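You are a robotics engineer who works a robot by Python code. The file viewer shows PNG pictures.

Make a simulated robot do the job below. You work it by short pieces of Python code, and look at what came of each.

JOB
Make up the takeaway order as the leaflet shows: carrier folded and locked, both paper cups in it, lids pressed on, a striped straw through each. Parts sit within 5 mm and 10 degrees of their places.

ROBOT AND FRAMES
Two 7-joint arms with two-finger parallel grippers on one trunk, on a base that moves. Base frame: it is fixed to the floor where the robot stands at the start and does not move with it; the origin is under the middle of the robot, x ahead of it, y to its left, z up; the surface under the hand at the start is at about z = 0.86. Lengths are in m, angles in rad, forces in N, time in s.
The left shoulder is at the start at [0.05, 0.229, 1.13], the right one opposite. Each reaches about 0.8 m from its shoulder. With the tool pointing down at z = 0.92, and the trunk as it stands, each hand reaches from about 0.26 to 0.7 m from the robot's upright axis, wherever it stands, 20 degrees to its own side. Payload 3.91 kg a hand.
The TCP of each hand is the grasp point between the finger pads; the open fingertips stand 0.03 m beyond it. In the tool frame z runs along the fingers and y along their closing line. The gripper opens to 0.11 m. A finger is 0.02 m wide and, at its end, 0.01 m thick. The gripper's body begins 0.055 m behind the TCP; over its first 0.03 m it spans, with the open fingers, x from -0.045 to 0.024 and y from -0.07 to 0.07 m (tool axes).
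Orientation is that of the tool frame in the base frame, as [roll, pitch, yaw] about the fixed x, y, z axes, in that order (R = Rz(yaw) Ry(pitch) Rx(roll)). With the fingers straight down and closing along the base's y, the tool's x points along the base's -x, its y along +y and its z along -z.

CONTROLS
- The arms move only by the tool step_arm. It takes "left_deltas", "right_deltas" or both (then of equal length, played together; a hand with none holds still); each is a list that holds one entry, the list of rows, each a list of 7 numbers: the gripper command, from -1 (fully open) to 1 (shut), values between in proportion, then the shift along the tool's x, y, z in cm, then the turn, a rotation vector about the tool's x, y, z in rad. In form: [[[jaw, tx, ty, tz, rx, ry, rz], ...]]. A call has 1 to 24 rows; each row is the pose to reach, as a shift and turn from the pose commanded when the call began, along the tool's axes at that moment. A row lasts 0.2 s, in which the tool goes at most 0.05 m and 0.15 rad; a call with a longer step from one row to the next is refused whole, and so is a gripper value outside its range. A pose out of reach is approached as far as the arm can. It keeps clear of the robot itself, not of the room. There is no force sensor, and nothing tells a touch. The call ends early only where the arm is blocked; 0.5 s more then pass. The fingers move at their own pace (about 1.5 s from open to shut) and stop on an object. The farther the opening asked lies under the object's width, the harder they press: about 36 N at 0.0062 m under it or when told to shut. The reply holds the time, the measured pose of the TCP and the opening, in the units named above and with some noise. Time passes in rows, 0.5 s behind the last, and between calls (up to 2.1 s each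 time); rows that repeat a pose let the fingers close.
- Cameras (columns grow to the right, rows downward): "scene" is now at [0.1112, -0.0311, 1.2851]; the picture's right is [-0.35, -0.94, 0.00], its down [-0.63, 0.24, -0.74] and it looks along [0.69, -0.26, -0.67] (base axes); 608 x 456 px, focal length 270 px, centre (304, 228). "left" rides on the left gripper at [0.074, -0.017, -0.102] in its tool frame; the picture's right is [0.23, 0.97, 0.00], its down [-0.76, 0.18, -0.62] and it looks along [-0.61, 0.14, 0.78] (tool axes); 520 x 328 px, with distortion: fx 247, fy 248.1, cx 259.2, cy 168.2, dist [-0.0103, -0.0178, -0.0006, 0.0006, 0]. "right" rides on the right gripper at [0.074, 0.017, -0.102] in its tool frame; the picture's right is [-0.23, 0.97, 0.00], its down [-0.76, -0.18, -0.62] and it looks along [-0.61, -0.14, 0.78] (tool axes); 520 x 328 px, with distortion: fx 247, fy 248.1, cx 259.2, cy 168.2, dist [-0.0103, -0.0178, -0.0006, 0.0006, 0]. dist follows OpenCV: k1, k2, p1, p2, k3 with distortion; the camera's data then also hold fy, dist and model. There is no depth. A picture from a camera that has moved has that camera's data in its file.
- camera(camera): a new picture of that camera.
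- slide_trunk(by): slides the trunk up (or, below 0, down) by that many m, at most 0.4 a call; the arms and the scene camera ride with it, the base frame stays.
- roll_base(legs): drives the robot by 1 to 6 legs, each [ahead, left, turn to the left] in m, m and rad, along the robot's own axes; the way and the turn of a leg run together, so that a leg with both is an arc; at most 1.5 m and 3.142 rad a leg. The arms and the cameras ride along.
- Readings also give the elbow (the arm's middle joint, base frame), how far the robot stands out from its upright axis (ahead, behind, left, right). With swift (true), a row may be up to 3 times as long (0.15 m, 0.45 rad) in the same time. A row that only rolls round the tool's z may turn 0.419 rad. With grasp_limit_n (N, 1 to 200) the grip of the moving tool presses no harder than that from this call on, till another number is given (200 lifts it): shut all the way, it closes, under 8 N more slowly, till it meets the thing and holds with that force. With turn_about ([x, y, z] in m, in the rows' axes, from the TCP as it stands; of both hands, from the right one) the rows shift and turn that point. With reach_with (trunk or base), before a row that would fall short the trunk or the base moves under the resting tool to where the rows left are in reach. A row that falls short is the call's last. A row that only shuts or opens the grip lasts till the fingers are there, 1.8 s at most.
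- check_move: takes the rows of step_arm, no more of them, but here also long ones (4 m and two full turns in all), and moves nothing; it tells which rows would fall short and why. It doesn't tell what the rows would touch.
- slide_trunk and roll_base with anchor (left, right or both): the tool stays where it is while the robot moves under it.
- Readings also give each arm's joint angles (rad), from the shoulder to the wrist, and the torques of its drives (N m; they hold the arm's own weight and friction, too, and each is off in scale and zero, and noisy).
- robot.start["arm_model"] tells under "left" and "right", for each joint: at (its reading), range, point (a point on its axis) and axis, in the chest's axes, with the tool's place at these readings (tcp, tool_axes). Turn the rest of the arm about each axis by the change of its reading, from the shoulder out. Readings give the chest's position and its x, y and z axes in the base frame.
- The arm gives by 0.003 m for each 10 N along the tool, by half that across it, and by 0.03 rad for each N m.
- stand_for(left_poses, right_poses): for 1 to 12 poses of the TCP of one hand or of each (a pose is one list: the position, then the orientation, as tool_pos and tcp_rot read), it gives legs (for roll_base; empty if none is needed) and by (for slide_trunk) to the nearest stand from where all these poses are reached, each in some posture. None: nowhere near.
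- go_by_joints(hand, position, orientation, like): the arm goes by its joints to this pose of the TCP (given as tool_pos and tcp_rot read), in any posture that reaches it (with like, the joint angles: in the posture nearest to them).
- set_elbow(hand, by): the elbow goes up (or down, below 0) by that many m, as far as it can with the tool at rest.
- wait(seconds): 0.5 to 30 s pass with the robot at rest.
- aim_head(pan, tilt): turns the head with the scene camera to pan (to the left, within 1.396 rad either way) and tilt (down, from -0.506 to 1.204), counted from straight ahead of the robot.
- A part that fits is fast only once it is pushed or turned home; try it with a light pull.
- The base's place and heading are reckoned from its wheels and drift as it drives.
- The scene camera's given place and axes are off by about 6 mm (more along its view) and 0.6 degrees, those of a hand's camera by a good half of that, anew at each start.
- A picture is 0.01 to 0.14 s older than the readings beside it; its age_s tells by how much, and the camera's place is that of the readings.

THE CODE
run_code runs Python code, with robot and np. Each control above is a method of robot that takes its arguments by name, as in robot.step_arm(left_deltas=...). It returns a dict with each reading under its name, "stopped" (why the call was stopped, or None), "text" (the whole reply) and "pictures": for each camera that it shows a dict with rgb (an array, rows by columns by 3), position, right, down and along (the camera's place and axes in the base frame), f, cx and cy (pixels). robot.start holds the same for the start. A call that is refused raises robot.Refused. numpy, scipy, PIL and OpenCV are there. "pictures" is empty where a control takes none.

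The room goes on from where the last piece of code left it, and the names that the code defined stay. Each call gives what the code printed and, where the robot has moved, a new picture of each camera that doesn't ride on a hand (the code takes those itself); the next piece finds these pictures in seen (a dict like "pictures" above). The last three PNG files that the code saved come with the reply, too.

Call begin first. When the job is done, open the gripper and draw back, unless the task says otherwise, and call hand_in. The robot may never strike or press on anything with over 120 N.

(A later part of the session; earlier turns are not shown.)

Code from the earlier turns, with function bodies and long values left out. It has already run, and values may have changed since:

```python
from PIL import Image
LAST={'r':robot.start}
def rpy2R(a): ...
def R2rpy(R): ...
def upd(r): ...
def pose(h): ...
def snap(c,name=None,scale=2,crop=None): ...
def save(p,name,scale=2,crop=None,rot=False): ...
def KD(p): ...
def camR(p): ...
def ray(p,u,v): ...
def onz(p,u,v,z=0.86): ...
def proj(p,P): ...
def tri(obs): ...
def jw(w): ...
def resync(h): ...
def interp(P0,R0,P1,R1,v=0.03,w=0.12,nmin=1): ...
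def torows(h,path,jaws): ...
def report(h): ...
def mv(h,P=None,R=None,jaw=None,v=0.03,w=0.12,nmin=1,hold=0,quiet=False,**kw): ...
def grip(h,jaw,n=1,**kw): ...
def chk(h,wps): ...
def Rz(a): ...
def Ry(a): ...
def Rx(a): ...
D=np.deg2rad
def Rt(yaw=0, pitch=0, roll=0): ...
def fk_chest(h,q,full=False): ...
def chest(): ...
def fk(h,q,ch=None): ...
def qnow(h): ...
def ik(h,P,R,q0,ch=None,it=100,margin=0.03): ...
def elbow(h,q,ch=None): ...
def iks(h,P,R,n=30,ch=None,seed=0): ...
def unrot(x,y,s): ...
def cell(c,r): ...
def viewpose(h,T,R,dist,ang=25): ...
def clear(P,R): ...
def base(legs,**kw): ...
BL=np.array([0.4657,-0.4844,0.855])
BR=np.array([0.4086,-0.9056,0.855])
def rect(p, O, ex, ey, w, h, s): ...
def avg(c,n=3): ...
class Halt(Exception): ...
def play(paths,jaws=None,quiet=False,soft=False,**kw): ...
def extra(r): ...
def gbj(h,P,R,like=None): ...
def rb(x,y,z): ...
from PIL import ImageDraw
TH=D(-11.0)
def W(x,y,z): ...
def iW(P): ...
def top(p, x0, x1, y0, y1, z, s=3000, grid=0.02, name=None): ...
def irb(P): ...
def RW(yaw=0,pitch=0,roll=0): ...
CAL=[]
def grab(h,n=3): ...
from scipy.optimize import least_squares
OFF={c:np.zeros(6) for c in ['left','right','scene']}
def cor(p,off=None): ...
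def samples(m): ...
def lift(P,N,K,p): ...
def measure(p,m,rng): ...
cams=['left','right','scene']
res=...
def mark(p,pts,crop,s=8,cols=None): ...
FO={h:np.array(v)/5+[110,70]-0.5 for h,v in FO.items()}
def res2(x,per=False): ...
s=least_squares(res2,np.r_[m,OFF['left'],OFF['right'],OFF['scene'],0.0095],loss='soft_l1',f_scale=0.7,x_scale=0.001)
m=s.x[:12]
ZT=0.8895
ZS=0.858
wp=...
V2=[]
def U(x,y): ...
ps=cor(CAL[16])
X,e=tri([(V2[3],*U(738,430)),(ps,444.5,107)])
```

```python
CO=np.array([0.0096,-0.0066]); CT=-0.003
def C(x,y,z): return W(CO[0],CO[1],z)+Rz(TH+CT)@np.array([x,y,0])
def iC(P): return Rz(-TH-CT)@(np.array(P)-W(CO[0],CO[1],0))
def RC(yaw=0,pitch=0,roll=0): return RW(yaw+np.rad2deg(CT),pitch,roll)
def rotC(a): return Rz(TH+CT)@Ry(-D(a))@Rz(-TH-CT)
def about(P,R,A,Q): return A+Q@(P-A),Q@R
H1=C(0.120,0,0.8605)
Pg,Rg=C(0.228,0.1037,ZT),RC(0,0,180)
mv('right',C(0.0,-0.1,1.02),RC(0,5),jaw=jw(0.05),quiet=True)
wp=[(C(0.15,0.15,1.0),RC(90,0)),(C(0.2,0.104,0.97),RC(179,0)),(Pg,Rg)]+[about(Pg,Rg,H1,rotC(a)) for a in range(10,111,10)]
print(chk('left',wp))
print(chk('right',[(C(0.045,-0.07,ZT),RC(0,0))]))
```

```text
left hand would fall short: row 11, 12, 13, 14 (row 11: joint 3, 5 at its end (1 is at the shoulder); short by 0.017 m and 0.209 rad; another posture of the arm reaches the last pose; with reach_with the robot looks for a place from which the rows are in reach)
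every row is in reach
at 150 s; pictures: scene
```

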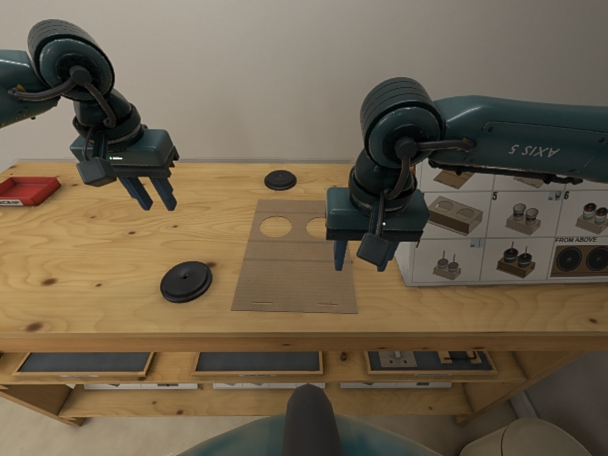

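```python
mv('right',C(0.045,-0.07,0.93),RC(0,0),quiet=True)
mv('left',C(0.15,0.15,1.0),RC(90,0),jaw=jw(0.045),quiet=True)
mv('left',C(0.2,0.104,0.97),RC(179,0),quiet=True)
mv('left',Pg+[0,0,0.012],Rg,hold=2)
def outline():
    L=[[(0,-0.115),(0,0.115),(0.335,0.115),(0.335,-0.115),(0,-0.115)]]+[[(x,-0.115),(x,0.115)] for x in (0.12,0.1763,0.2798)]
    for s in (1,-1): L.append([(0.228+0.0377*np.cos(a),s*0.056+0.0377*np.sin(a)) for a in np.linspace(0,2*np.pi,25)])
    return [[C(x,y,ZS+0.001) for x,y in l] for l in L]
def overlay(p,lines,name,s=2.5,rot=None,crop=None,col=(255,0,0,160),gamma=1.0):
    a=p['rgb'] if gamma==1 else np.clip(255*(p['rgb']/255)**gamma,0,255).astype(np.uint8)
    im=Image.fromarray(a); crop=crop or (0,0,im.width,im.height); im=im.crop(crop); im=im.resize((int(im.width*s),int(im.height*s)),Image.BICUBIC); d=ImageDraw.Draw(im,'RGBA')
    for l in lines:
        l=np.array(l); pts=np.concatenate([np.linspace(a,b,6) for a,b in zip(l[:-1],l[1:])])
        Q=(pts-p['position'])@camR(p); ok=(Q[:,2]>0.02)&(np.hypot(Q[:,0],Q[:,1])<1.7*Q[:,2])
        uv=(proj(p,pts)+0.5-crop[:2])*s
        for i in range(len(uv)-1):
            if ok[i] and ok[i+1]: d.line([tuple(uv[i]),tuple(uv[i+1])],fill=col)
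    if rot: im=im.rotate(180)
    im.save(name+'.png'); return im
pl=cor(grab('left')); overlay(pl,outline(),'a'); print(qnow('left'))
```

```text
left pos [ 0.694  -0.2067  0.9001] err mm [-0.9 -0.9 -1.4] rot err [-0.     0.001 -0.   ] w 0.0446 t 158.5
[ 1.438  0.215 -1.487  0.857 -1.703  1.529  0.616]
at 158 s; pictures: scene, a.png
```

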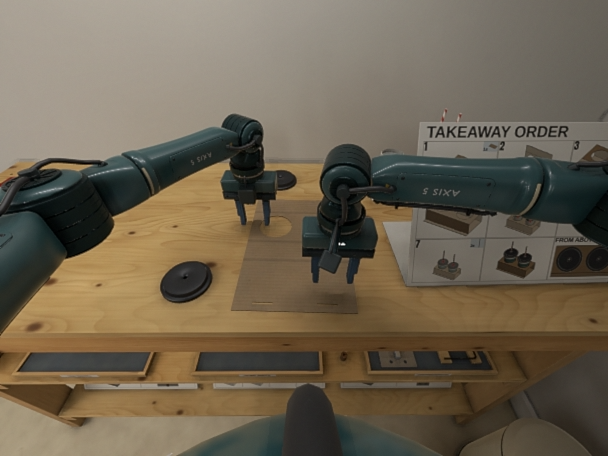

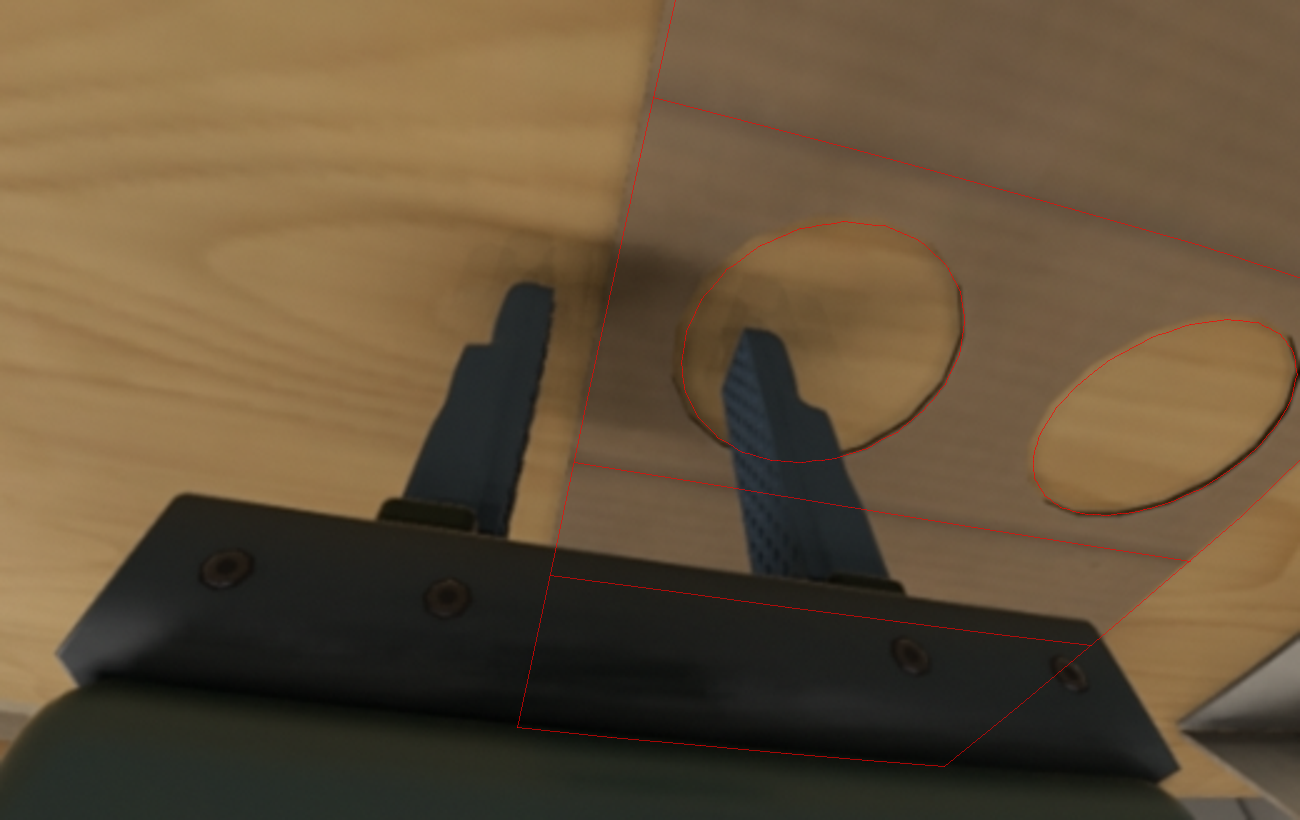

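```python
Pg=C(0.228,0.1062,ZT)
mv('left',Pg+[0,0,0.005],Rg,jaw=jw(0.036),hold=1)
mv('left',Pg+[0,0,0.0003],Rg,hold=1)
grip('left',1,grasp_limit_n=15); grip('left',1,2)
print(LAST['r']['left_joint torques'])
for z in [0.896,0.892,0.889,0.887]:
    mv('right',C(0.045,-0.07,z),hold=1,quiet=True); print(z,pose('right')[0],LAST['r']['right_joint torques'])
pl=cor(grab('left')); overlay(pl,outline(),'a')
```

```text
left pos [ 0.6965 -0.2042  0.8944] err mm [ 1.1 -0.9 -0.1] rot err [-0.     0.001 -0.   ] w 0.0356 t 159.0
left pos [ 0.6954 -0.205   0.8894] err mm [-0.  -1.7 -0.4] rot err [-0.     0.001 -0.   ] w 0.0356 t 159.5
left pos [ 0.6957 -0.2052  0.8902] err mm [ 0.3 -1.9  0.4] rot err [ 0.    -0.001  0.002] w 0.0212 t 160.7
left pos [ 0.6957 -0.2051  0.8902] err mm [ 0.3 -1.8  0.4] rot err [ 0.    -0.001  0.002] w 0.0209 t 161.2
[10.93, 0.24, 2.74, 0.37, -0.05, 0.01, 0.12]
0.896 [ 0.4821 -0.3372  0.8958] [10.87, 0.13, 8.02, 0.88, -0.03, 0.0, 0.18]
0.892 [ 0.4822 -0.3396  0.8927] [10.65, -0.68, 7.69, 0.98, 0.06, -0.04, 0.15]
0.889 [ 0.4821 -0.3394  0.8926] [9.13, -0.74, 6.06, 0.22, -0.02, -0.18, 0.04]
0.887 [ 0.4821 -0.3394  0.8926] [8.07, -1.27, 4.68, 0.01, -0.11, -0.28, 0.1]
at 164 s; pictures: scene, a.png
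```

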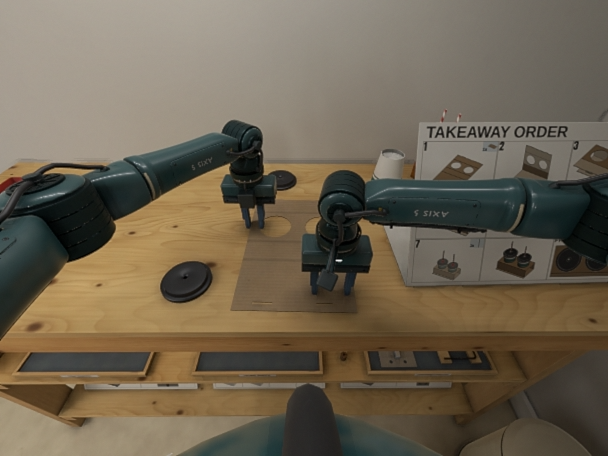

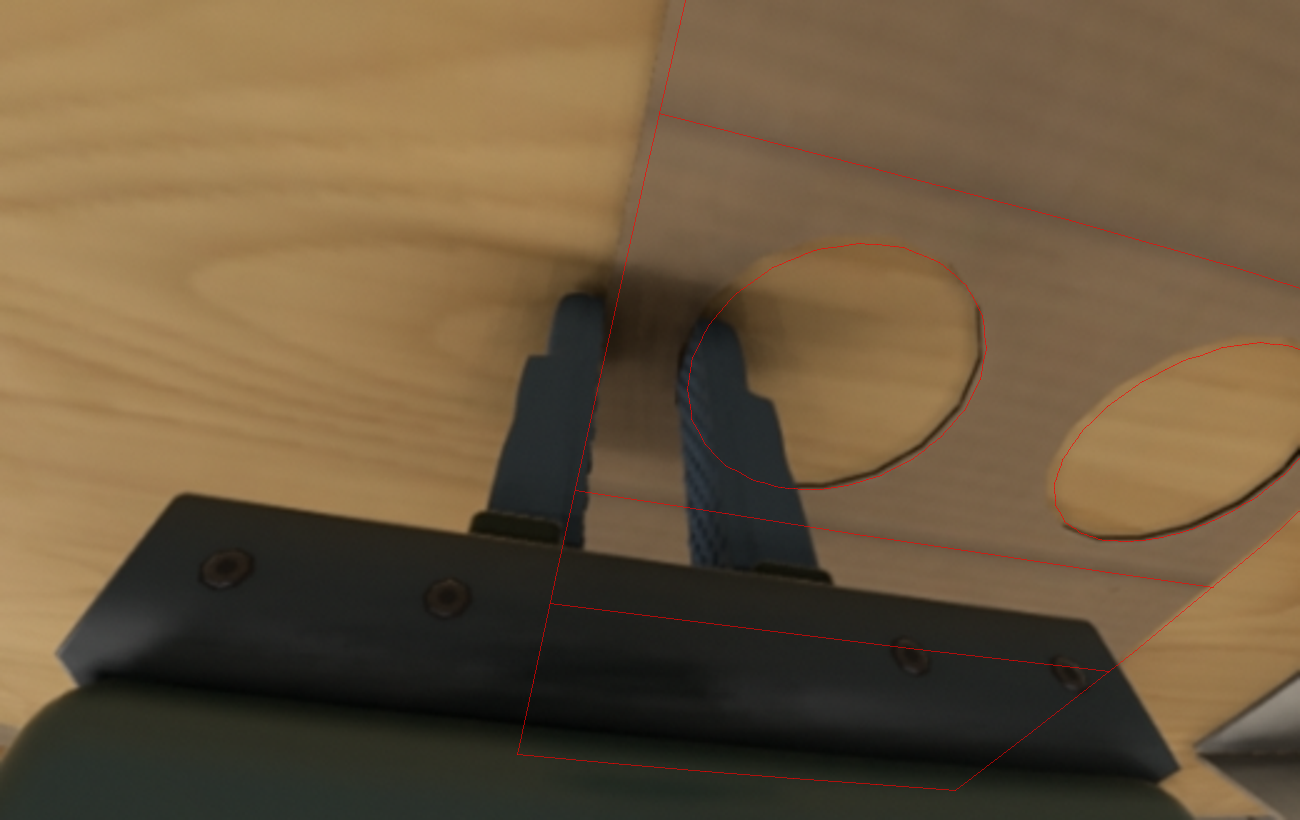

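```python
H1=C(0.120,0,0.8615)
Pg=C(0.228,0.1052,0.8900)
def arc(a0,a1,step=2.5): 
    n=max(1,int(np.ceil(abs(a1-a0)/step))); return [about(Pg,Rg,H1,rotC(a)) for a in np.linspace(a0,a1,n+1)[1:]]
play({'left':arc(0,25,2)}); print(LAST['r']['left_joint torques'],LAST['r']['right_joint torques']); report('right')
pl=cor(grab('left')); save(pl,'a',2); ps=cor(avg('scene',1)|{'cam':'scene'}); save(ps,'b',4,(180,130,420,330))
```

```text
left pos [ 0.6735 -0.201   0.933 ] err mm [ 0. -1.  0.] rot err [ 0.003 -0.004  0.004] w 0.0209 t 166.5
[10.61, -0.06, 5.46, 0.47, 0.04, -0.29, 0.05] [7.58, -1.47, 4.67, -0.32, -0.16, -0.41, 0.1]
right pos [ 0.4822 -0.3394  0.8926] err mm [0.5 1.3 5.6] rot err [-0.    -0.003 -0.003] w 0.0502 t 166.5
at 167 s; pictures: scene, a.png, b.png
```

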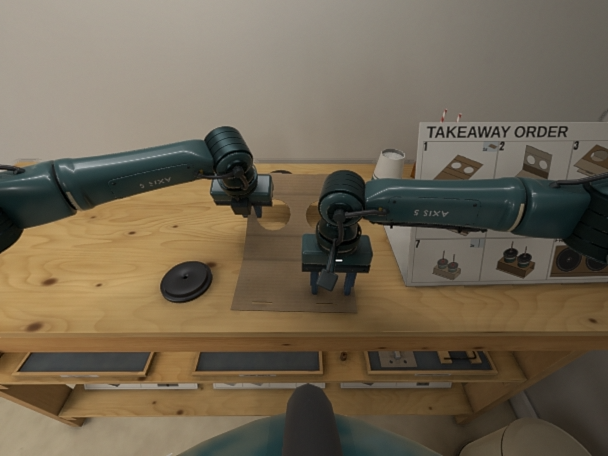

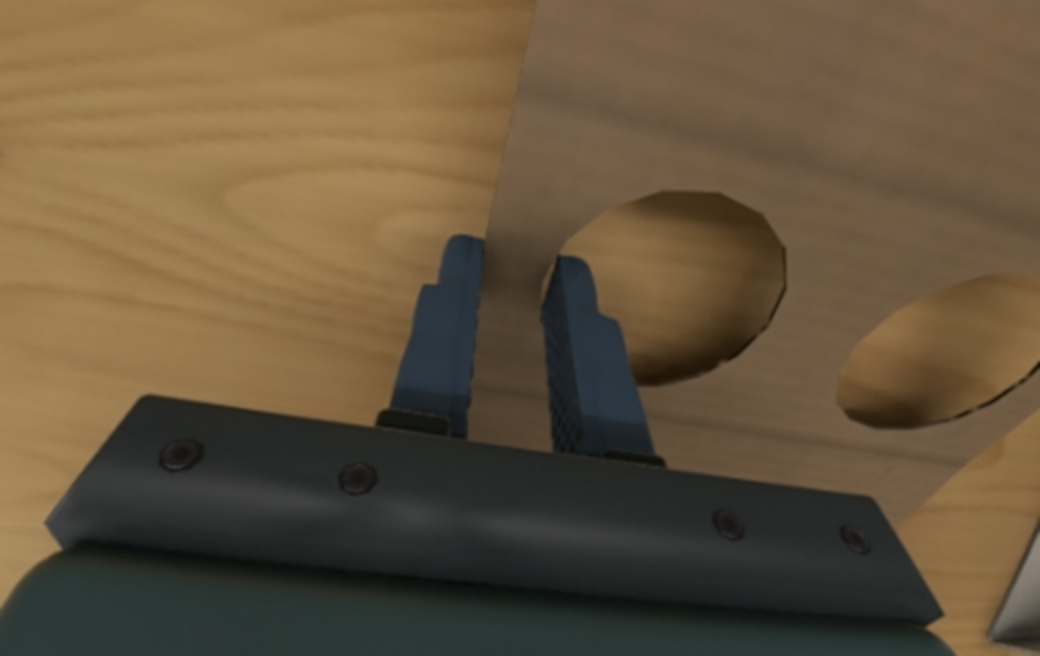

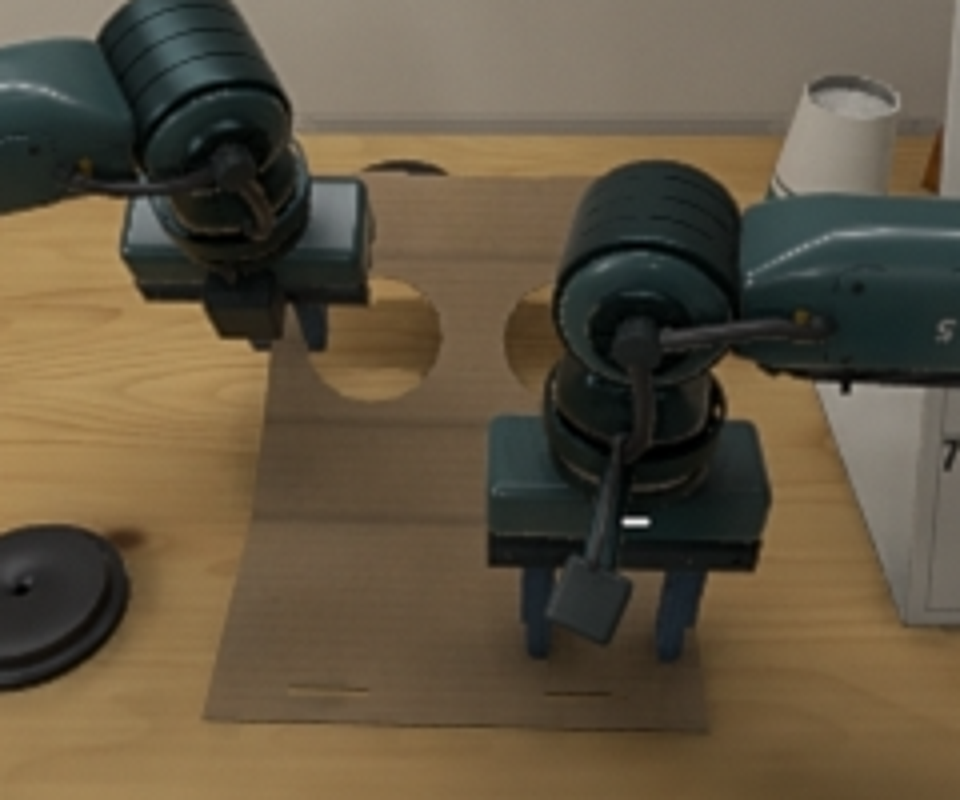

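```python
play({'left':arc(25,62,2.5)}); print(qnow('left'),LAST['r']['left_joint torques'],LAST['r']['right_joint torques']); report('right')
pl=cor(grab('left')); save(pl,'a',2); pr=cor(grab('right')); save(pr,'b',2,rot=True)
print(chk('left',arc(62,105,5)))
for a in [80,95,105]:
    P,R=about(Pg,Rg,H1,rotC(a)); print(a,[ (round(mm,2),q.round(2),iW(elbow('left',q)).round(2)) for mm,q in iks('left',P,R,20)[:3]])
```

```text
left pos [ 0.6142 -0.1902  0.97  ] err mm [-0.1 -1.9 -0.2] rot err [ 0.    -0.003  0.003] w 0.0209 t 170.2
[ 1.508  0.67  -1.829  2.096 -2.883  1.346  1.714] [8.08, -0.32, 4.59, 1.14, -0.52, 0.12, 0.05] [8.22, -1.25, 4.69, 0.26, 0.0, -0.3, 0.07]
right pos [ 0.4824 -0.3394  0.8926] err mm [0.7 1.3 5.6] rot err [-0.    -0.004 -0.003] w 0.0502 t 170.2
left hand would fall short: row 2, 3, 4, 5, 6, 7, 8, 9 (row 2: joint 3, 5 at its end (1 is at the shoulder); short by 0.004 m and 0.035 rad; another posture of the arm reaches the last pose; with reach_with the robot looks for a place from which the rows are in reach)
80 [(np.float64(0.31), array([ 0.4 ,  0.52, -0.87,  2.2 , -0.51, -1.22, -2.08]), array([-0.21,  0.34,  0.9 ])), (np.float64(0.31), array([ 1.05,  0.72, -1.58,  2.2 , -0.35, -1.47, -1.54]), array([-0.11,  0.39,  1.03])), (np.float64(0.31), array([ 0.81,  0.7 , -1.32,  2.2 , -0.42, -1.39, -1.72]), array([-0.14,  0.39,  0.98]))]
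95 [(np.float64(0.34), array([ 0.13,  0.47, -0.8 ,  2.18, -1.01, -0.95, -1.89]), array([-0.27,  0.33,  0.87])), (np.float64(0.34), array([ 0.16,  0.5 , -0.84,  2.18, -1.  , -0.99, -1.87]), array([-0.27,  0.34,  0.88])), (np.float64(0.34), array([ 0.53,  0.68, -1.25,  2.18, -0.92, -1.29, -1.64]), array([-0.19,  0.38,  0.94]))]
105 [(np.float64(0.41), array([ 0.74,  0.71, -1.6 ,  2.1 ,  2.02,  1.49,  1.75]), array([-0.16,  0.39,  0.97])), (np.float64(0.41), array([-0.03,  0.4 , -0.72,  2.1 , -1.44, -0.78, -1.63]), array([-0.32,  0.31,  0.86])), (np.float64(0.41), array([-0.23,  0.1 , -0.45,  2.1 , -1.61, -0.41, -1.66]), array([-0.38,  0.22,  0.85]))]
at 170 s; pictures: scene, a.png, b.png
```

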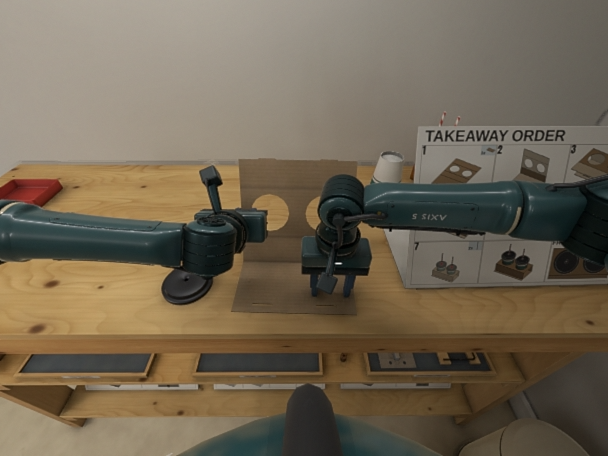

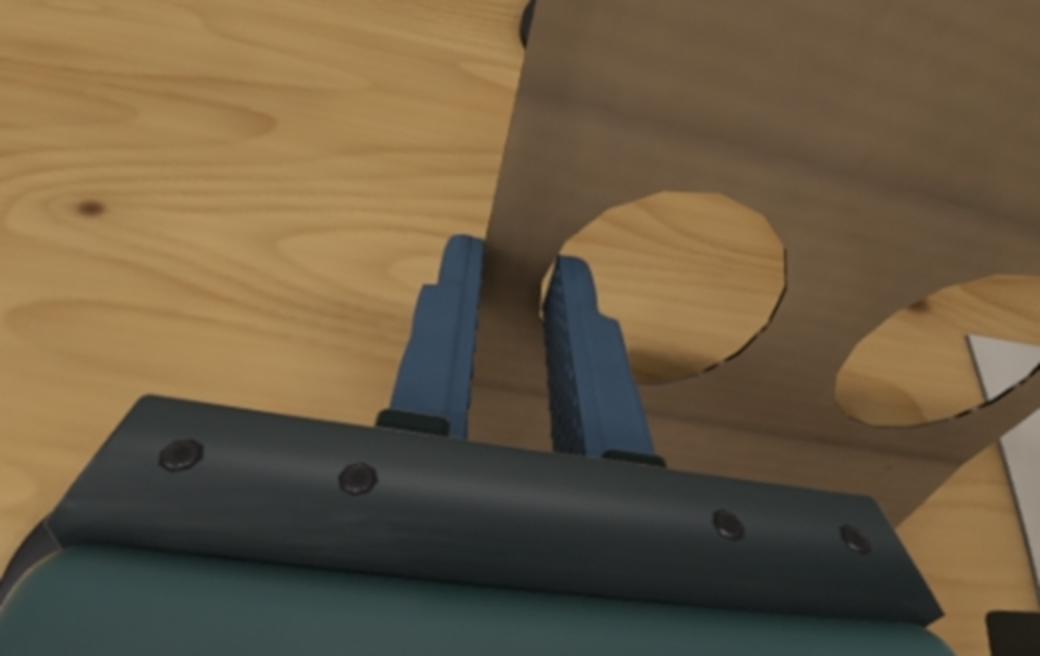

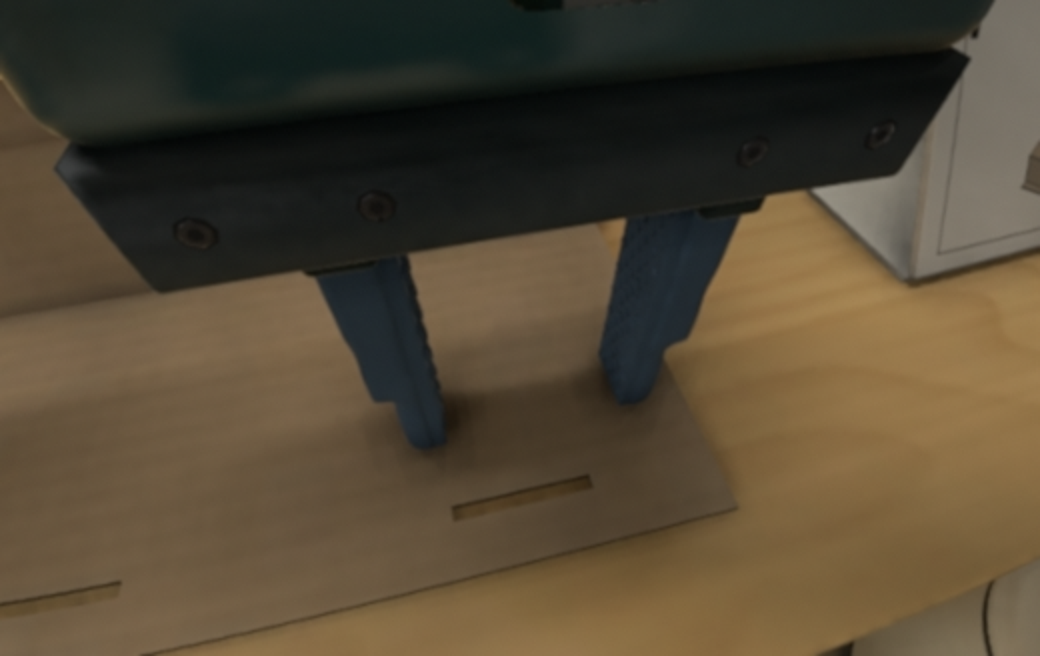

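```python
grip('left',jw(0.04),3); upd(robot.wait(seconds=1.0))
pl=cor(grab('left')); save(pl,'a',2)
def scn(n=2): 
    p=avg('scene',n); p['cam']='scene'; return cor(p)
LEN=[0.0563,0.1035,0.0553]
def chain(a1,a2,a3,z0=0.8605):
    pts=[np.array([0,z0]),np.array([0.120,z0])]; a=0
    for L,da in zip(LEN,(a1,a2,a3)):
        a+=D(da); pts.append(pts[-1]+L*np.array([np.cos(a),np.sin(a)]))
    return pts
def outline3(a1,a2,a3):
    pts=chain(a1,a2,a3); L=[[C(x,s*0.115,z) for x,z in pts] for s in (1,-1)]+[[C(x,-0.115,z),C(x,0.115,z)] for x,z in pts]
    c=(pts[2]+pts[3])/2; u=(pts[3]-pts[2])/LEN[1]
    for s in (1,-1): L.append([C((c+u*0.0377*np.cos(a))[0],s*0.056+0.0377*np.sin(a),(c+u*0.0377*np.cos(a))[1]) for a in np.linspace(0,2*np.pi,17)])
    return L
ps=scn(); overlay(ps,outline3(62,0,0),'b',4,crop=(180,120,420,330))
```

```text
left pos [ 0.614  -0.1904  0.9696] err mm [-0.3 -2.1 -0.6] rot err [-0.    -0.004  0.002] w 0.0401 t 171.3
at 172 s; pictures: scene, a.png, b.png
```

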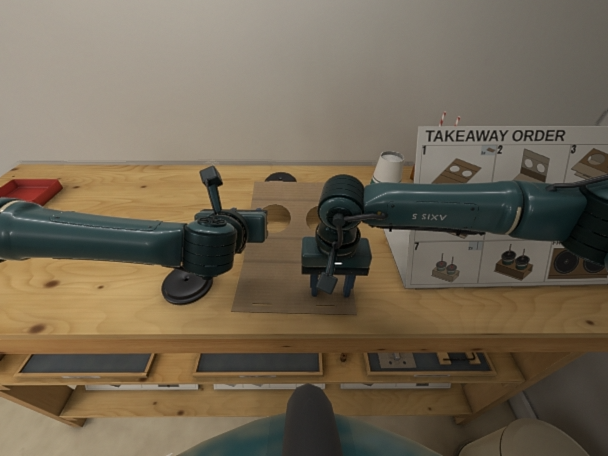

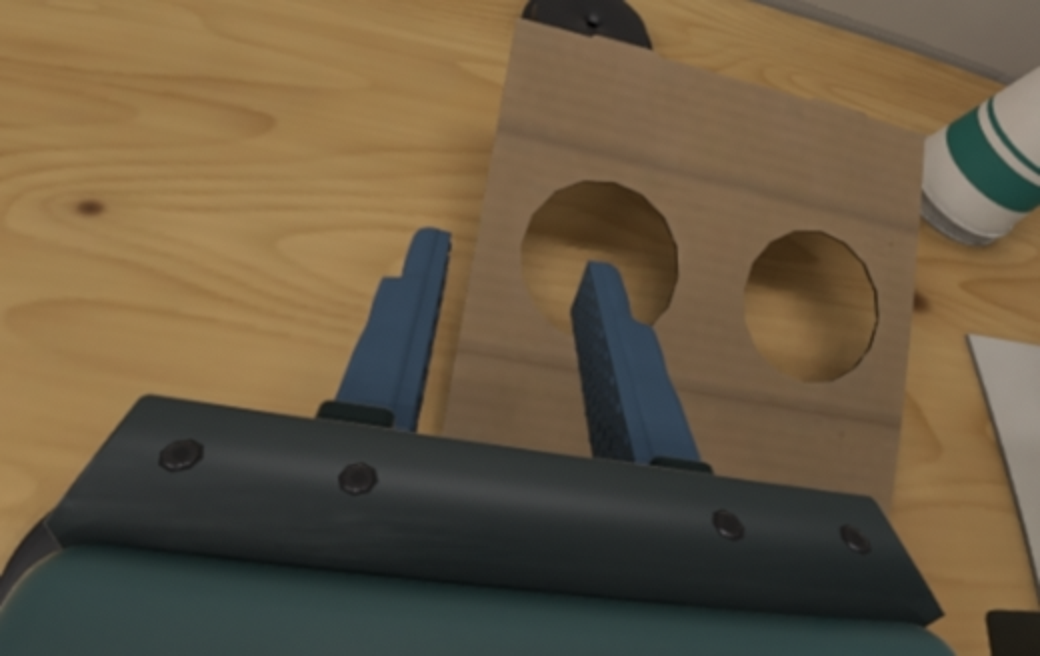

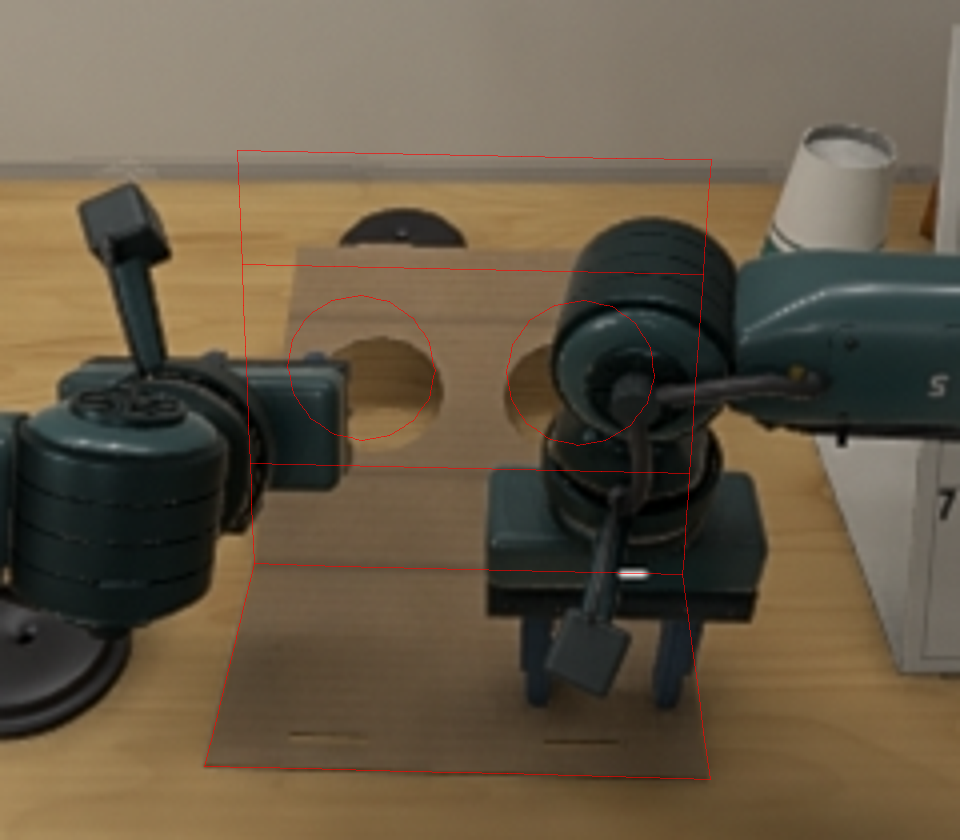

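```python
def fitang(obs,a0):
    def f(a):
        pts=chain(*a); return np.concatenate([proj(p,C(pts[k][0],s*0.115,pts[k][1]))[0]-[u,v] for p,k,s,u,v in obs])
    s=least_squares(f,a0); return s.x,s.fun.round(1)
h2=lambda x,y,s=2:(x/s-0.5,y/s-0.5)
obs=[(pl,4,1,*h2(516,17)),(pl,4,-1,*h2(924,135)),(pl,3,1,*h2(498,132)),(pl,3,-1,*h2(917,223)),(pl,2,1,*h2(457,348)),(pl,2,-1,*h2(901,426)),(ps,4,1,180+297/4-.5,120+245/4-.5)]
print(fitang(obs,[25,0,0]))
print(chest(),qnow('left'))
```

```text
(array([18.4533,  2.0445, -0.2432]), array([ 2.6,  2.7,  2.9,  3. ,  1.6,  1.2,  2.4,  7.8,  2.5,  5.2,  0.2,
        3.2,  0.3, -1. ]))
(array([ 0.0774, -0.2142,  1.1525]), array([[ 0.9855,  0.1694, -0.0008],
       [-0.1694,  0.9855,  0.    ],
       [ 0.0007,  0.0001,  1.    ]])) [ 1.522  0.665 -1.845  2.096 -2.88   1.344  1.726]
at 172 s; pictures: none, as the robot has not moved
```

```python
mv('left',C(0.13,0.16,1.04),RC(180,-25),jaw=-1,quiet=True,grasp_limit_n=200)
mv('left',W(0.08,0.21,1.0),RW(150,0),quiet=True)
LV1=[]
mv('left',W(0.07,0.21,0.95),RW(90,0),hold=2); LV1.append(cor(grab('left')))
mv('left',W(0.07,0.21,0.95),RW(0,0),hold=2); LV1.append(cor(grab('left')))
save(LV1[0],'a',2.5,rot=True); save(LV1[1],'b',2.5,rot=True)
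```

```text
left pos [ 0.5522 -0.063   0.9509] err mm [ 0.4 -0.8  0.9] rot err [ 0.     0.001 -0.001] w 0.11 t 178.1
left pos [ 0.552  -0.0629  0.951 ] err mm [ 0.2 -0.7  1. ] rot err [ 0.002 -0.    -0.004] w 0.11 t 181.4
at 181 s; pictures: scene, a.png, b.png
```

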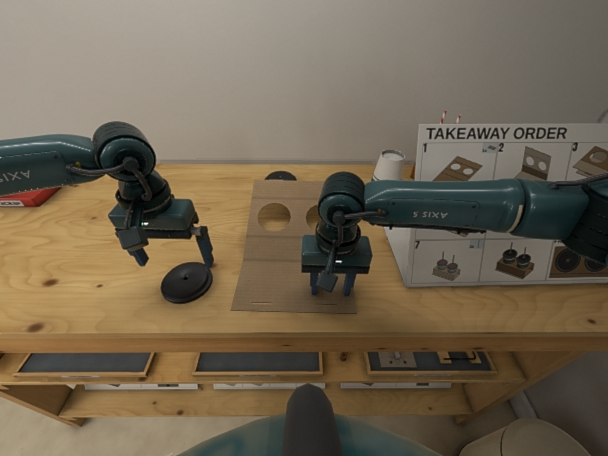

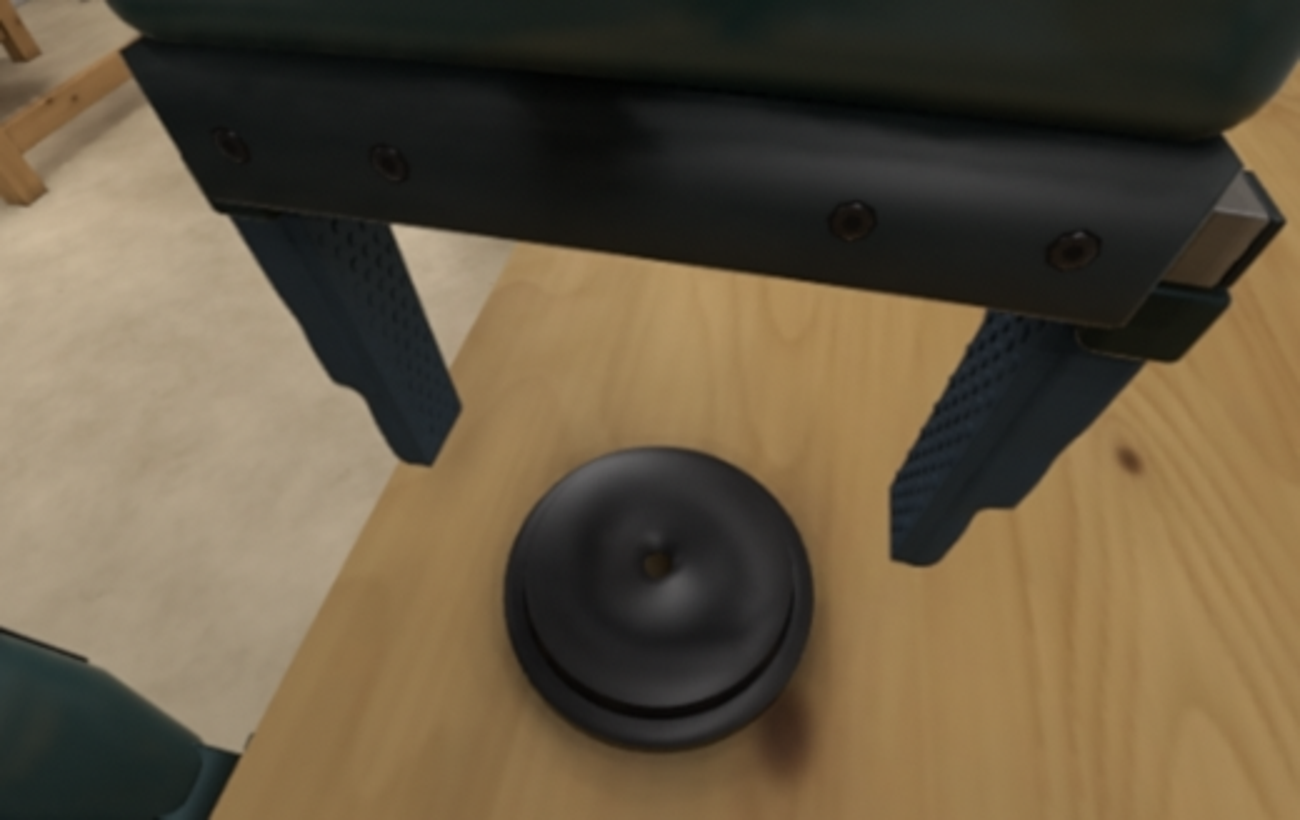

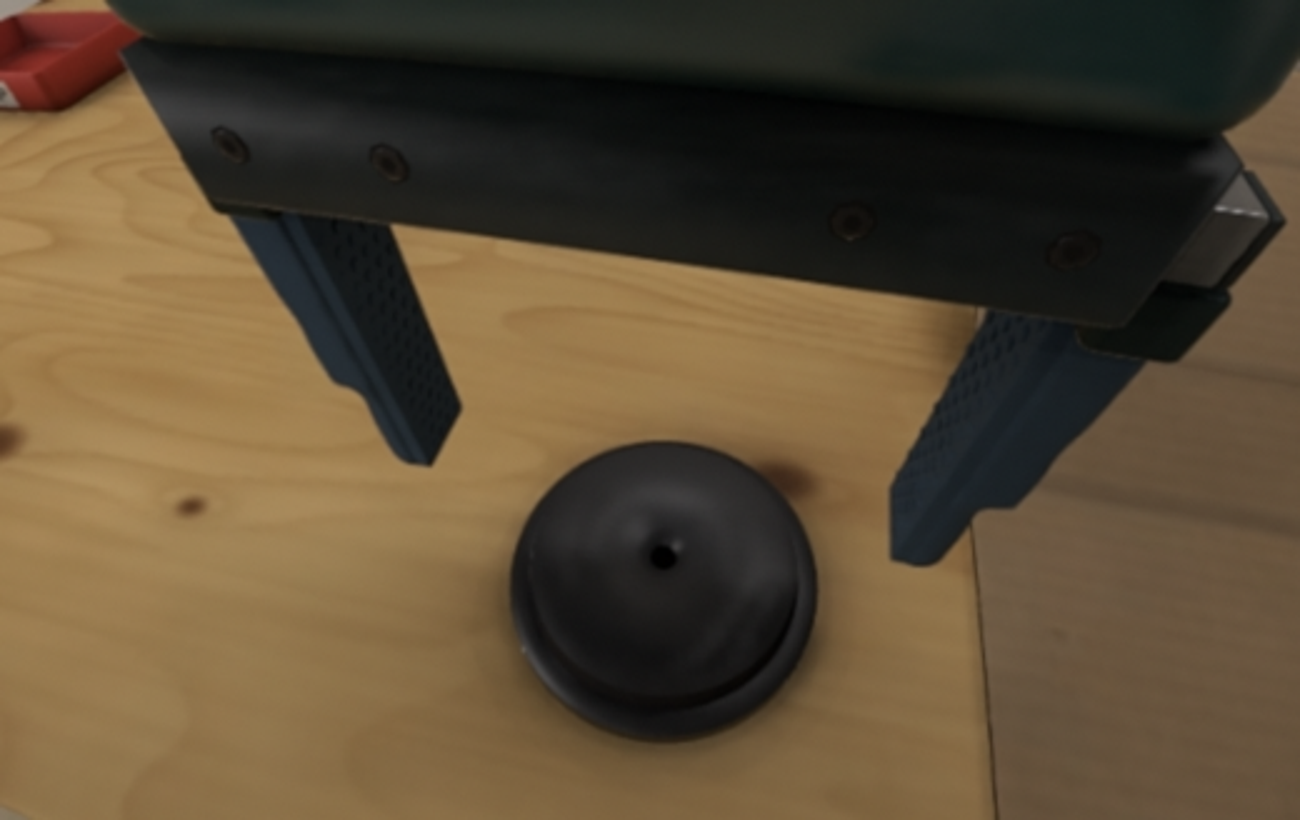

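```python
X,e=tri([(LV1[0],*U(656,564)),(LV1[1],*U(663,556))]); print(iW(X),e)
def circ(c,r,z,n=48): return [np.array([c[0]+r*np.cos(a),c[1]+r*np.sin(a),z]) for a in np.linspace(0,2*np.pi,n+1)]
def fitcircle(P):
    P=np.array(P)[:,:2]; A=np.c_[2*P,np.ones(len(P))]; s=np.linalg.lstsq(A,(P**2).sum(1),rcond=None)[0]; return s[:2],np.sqrt(s[2]+s[0]**2+s[1]**2)
for q,pts in [(LV1[0],[(504,596),(530,683),(590,735),(660,750),(740,730),(795,670),(813,598)]),(LV1[1],[(511,586),(540,678),(600,728),(665,741),(745,720),(800,660),(817,592)])]:
    c,r=fitcircle([onz(q,*U(*x),ZS+0.001) for x in pts]); print(iW([*c,0]),r)
overlay(LV1[0],[circ(X,0.0475,ZS),circ(X,0.0475,ZS+0.008),circ(X,0.041,X[2]),circ(X,0.004,X[2])],'a',7,crop=(185,15,330,160),gamma=0.55,rot=True)
overlay(LV1[1],[],'b',7,crop=(185,15,330,160),gamma=0.55,rot=True)
```

```text
[0.0712 0.2089 0.8732] [array([-0.1,  0.1]), array([-0.1, -0.1])]
[0.0714 0.2106 0.    ] 0.04900344898708584
[0.0725 0.2091 0.    ] 0.04876764658280586
at 181 s; pictures: a.png, b.png
```

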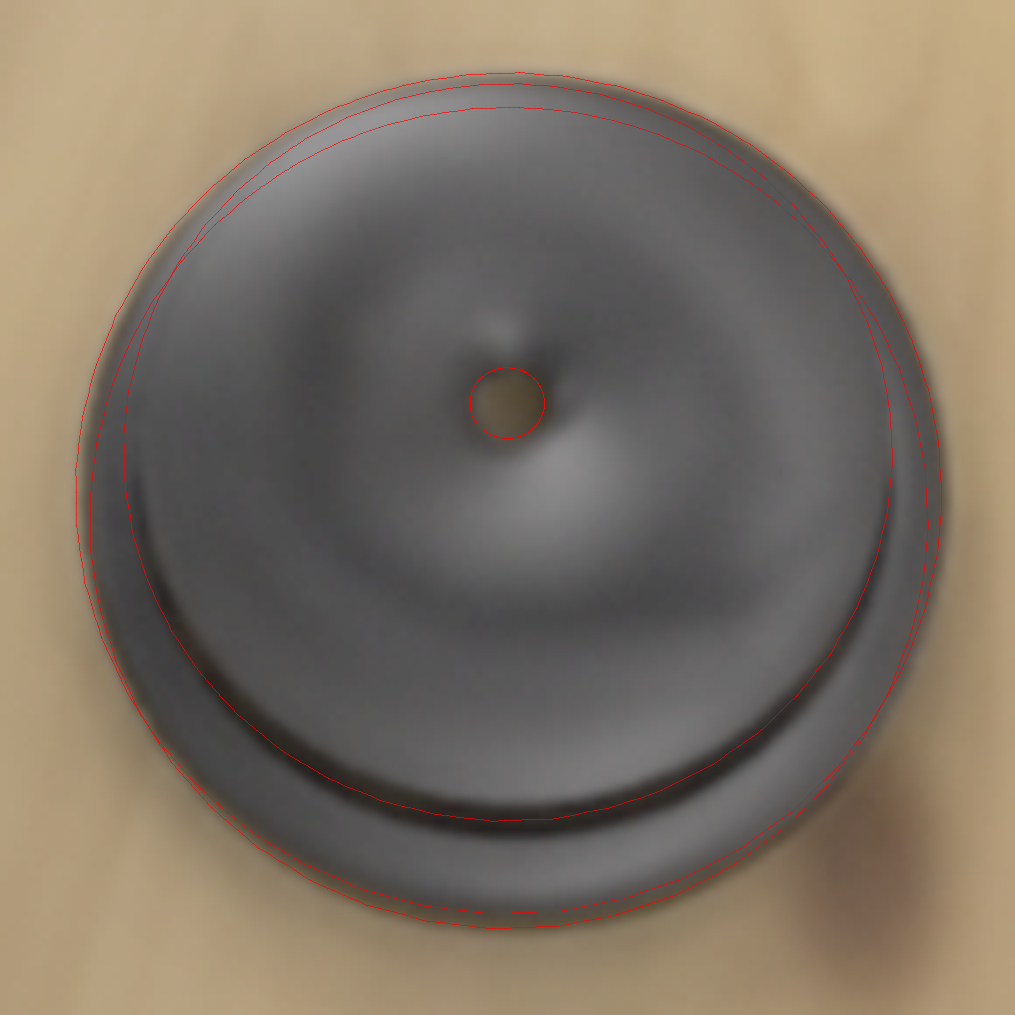

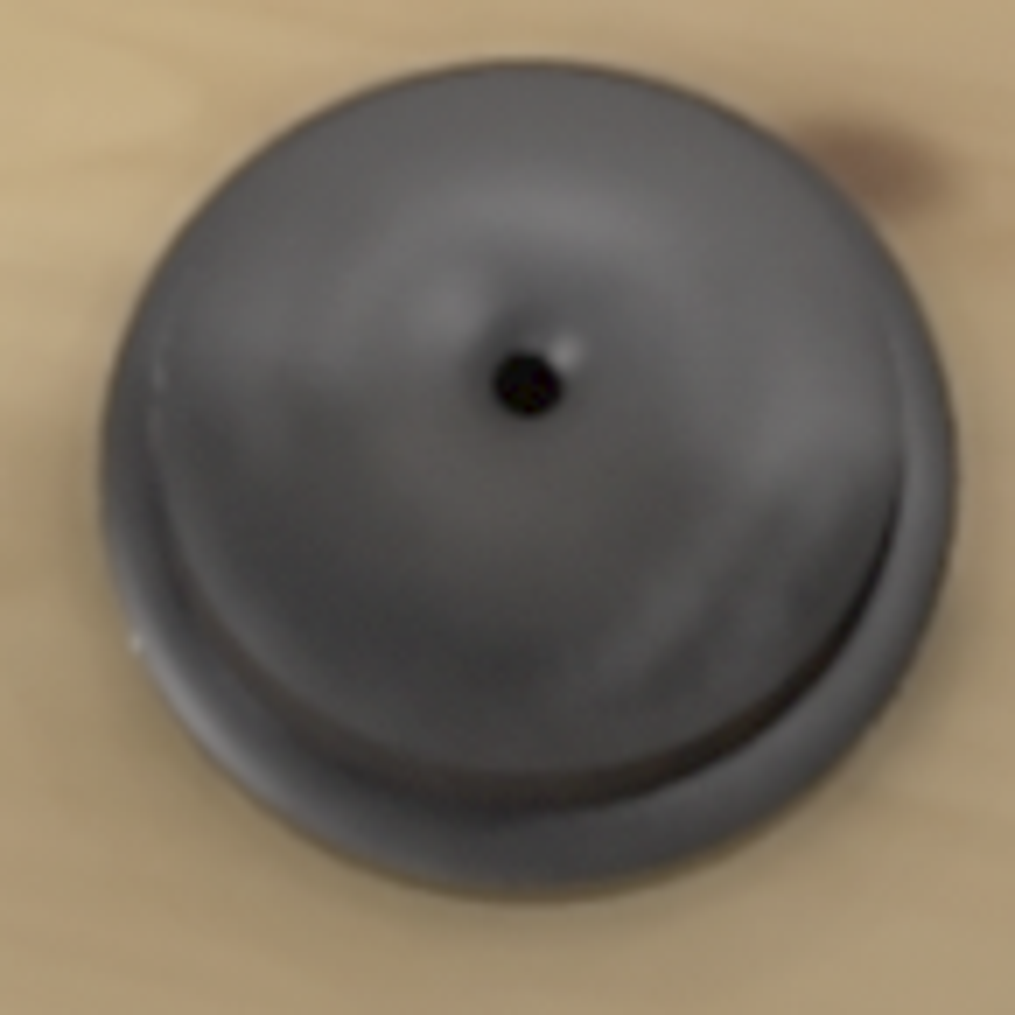

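```python
mv('left',W(0.0715,0.2095,0.91),RW(0,0),quiet=True)
mv('left',W(0.0715,0.2095,ZT+0.002),hold=1)
grip('left',1,grasp_limit_n=8); grip('left',1,2)
mv('left',W(0.0715,0.2095,0.93),v=0.012,hold=1)
LIDH=cor(grab('left')); save(LIDH,'a',2,rot=True)
print(chk('left',[(W(0.10,0.43,0.93),RW(20,0)),(W(0.10,0.43,ZT),RW(20,0))]))
```

```text
left pos [ 0.5529 -0.0635  0.8912] err mm [-0.3 -0.5 -0.3] rot err [ 0.003  0.001 -0.002] w 0.11 t 182.8
left pos [ 0.5526 -0.0634  0.8912] err mm [-0.6 -0.4 -0.3] rot err [-0.001 -0.001 -0.002] w 0.0964 t 184.1
left pos [ 0.5527 -0.0634  0.8911] err mm [-0.5 -0.4 -0.4] rot err [-0.001 -0.001 -0.002] w 0.0964 t 184.6
left pos [ 0.5515 -0.0649  0.9293] err mm [-1.7 -1.9 -0.7] rot err [-0.001 -0.001 -0.002] w 0.0964 t 185.8
every row is in reach
at 186 s; pictures: scene, a.png
```

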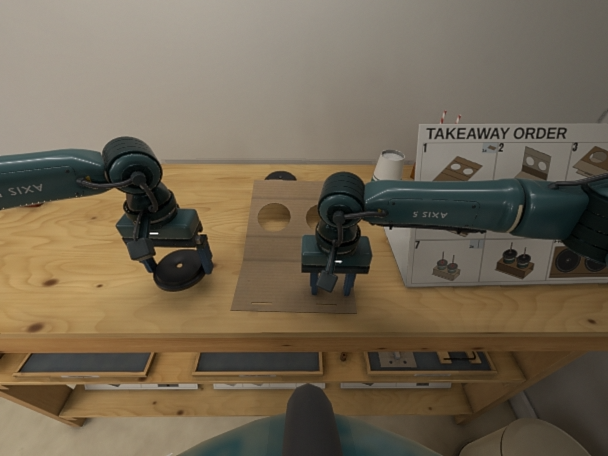

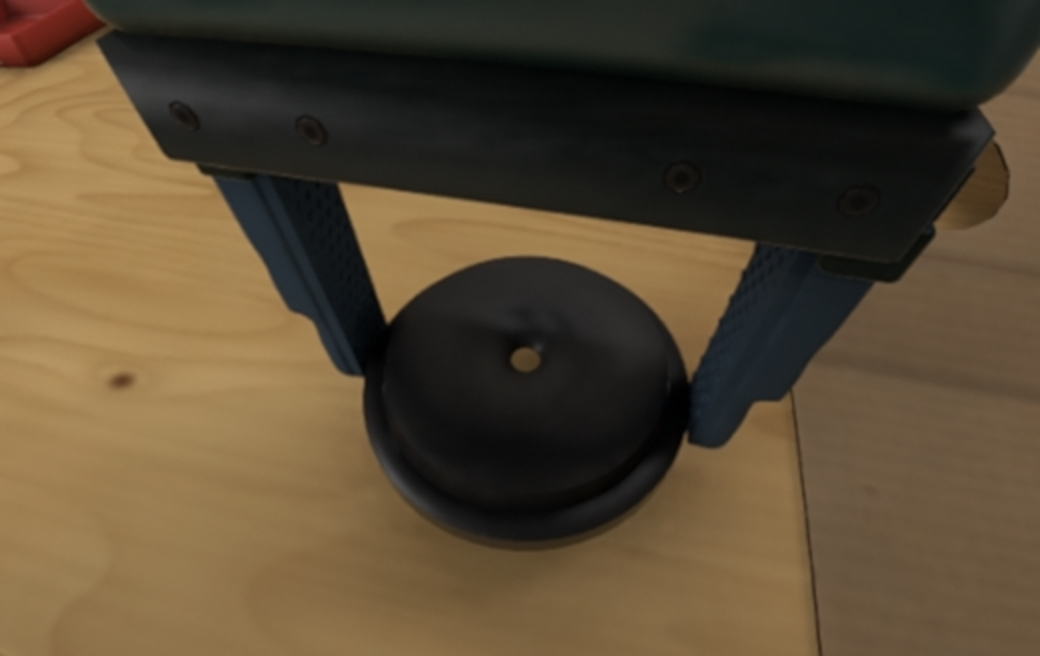

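```python
mv('left',W(0.06,0.46,0.925),RW(20,0),quiet=True)
mv('left',W(0.06,0.46,0.8925),v=0.008,hold=1); 
grip('left',-1,2); mv('left',W(0.06,0.46,0.98),quiet=True)
LID1=W(0.06,0.46,ZS)
mv('right',C(0.045,-0.07,0.890),quiet=True)
mv('right',C(0.045-0.022,-0.07+0.07,0.890),v=0.005,hold=1)
ps=scn(); overlay(ps,outline3(19,1,0),'b',4,crop=(140,120,420,330))
pr=cor(grab('right')); save(pr,'a',2,rot=True)
```

```text
left pos [0.59   0.1842 0.8936] err mm [ 0.3 -0.9  1.1] rot err [ 0.004 -0.002 -0.   ] w 0.0964 t 189.4
left pos [0.5896 0.1843 0.8939] err mm [-0.1 -0.8  1.4] rot err [ 0.002 -0.003 -0.   ] w 0.1099 t 190.2
right pos [ 0.4757 -0.2664  0.8921] err mm [2.  1.4 2.1] rot err [ 0.    -0.001 -0.003] w 0.0502 t 195.2
at 195 s; pictures: scene, b.png, a.png
```

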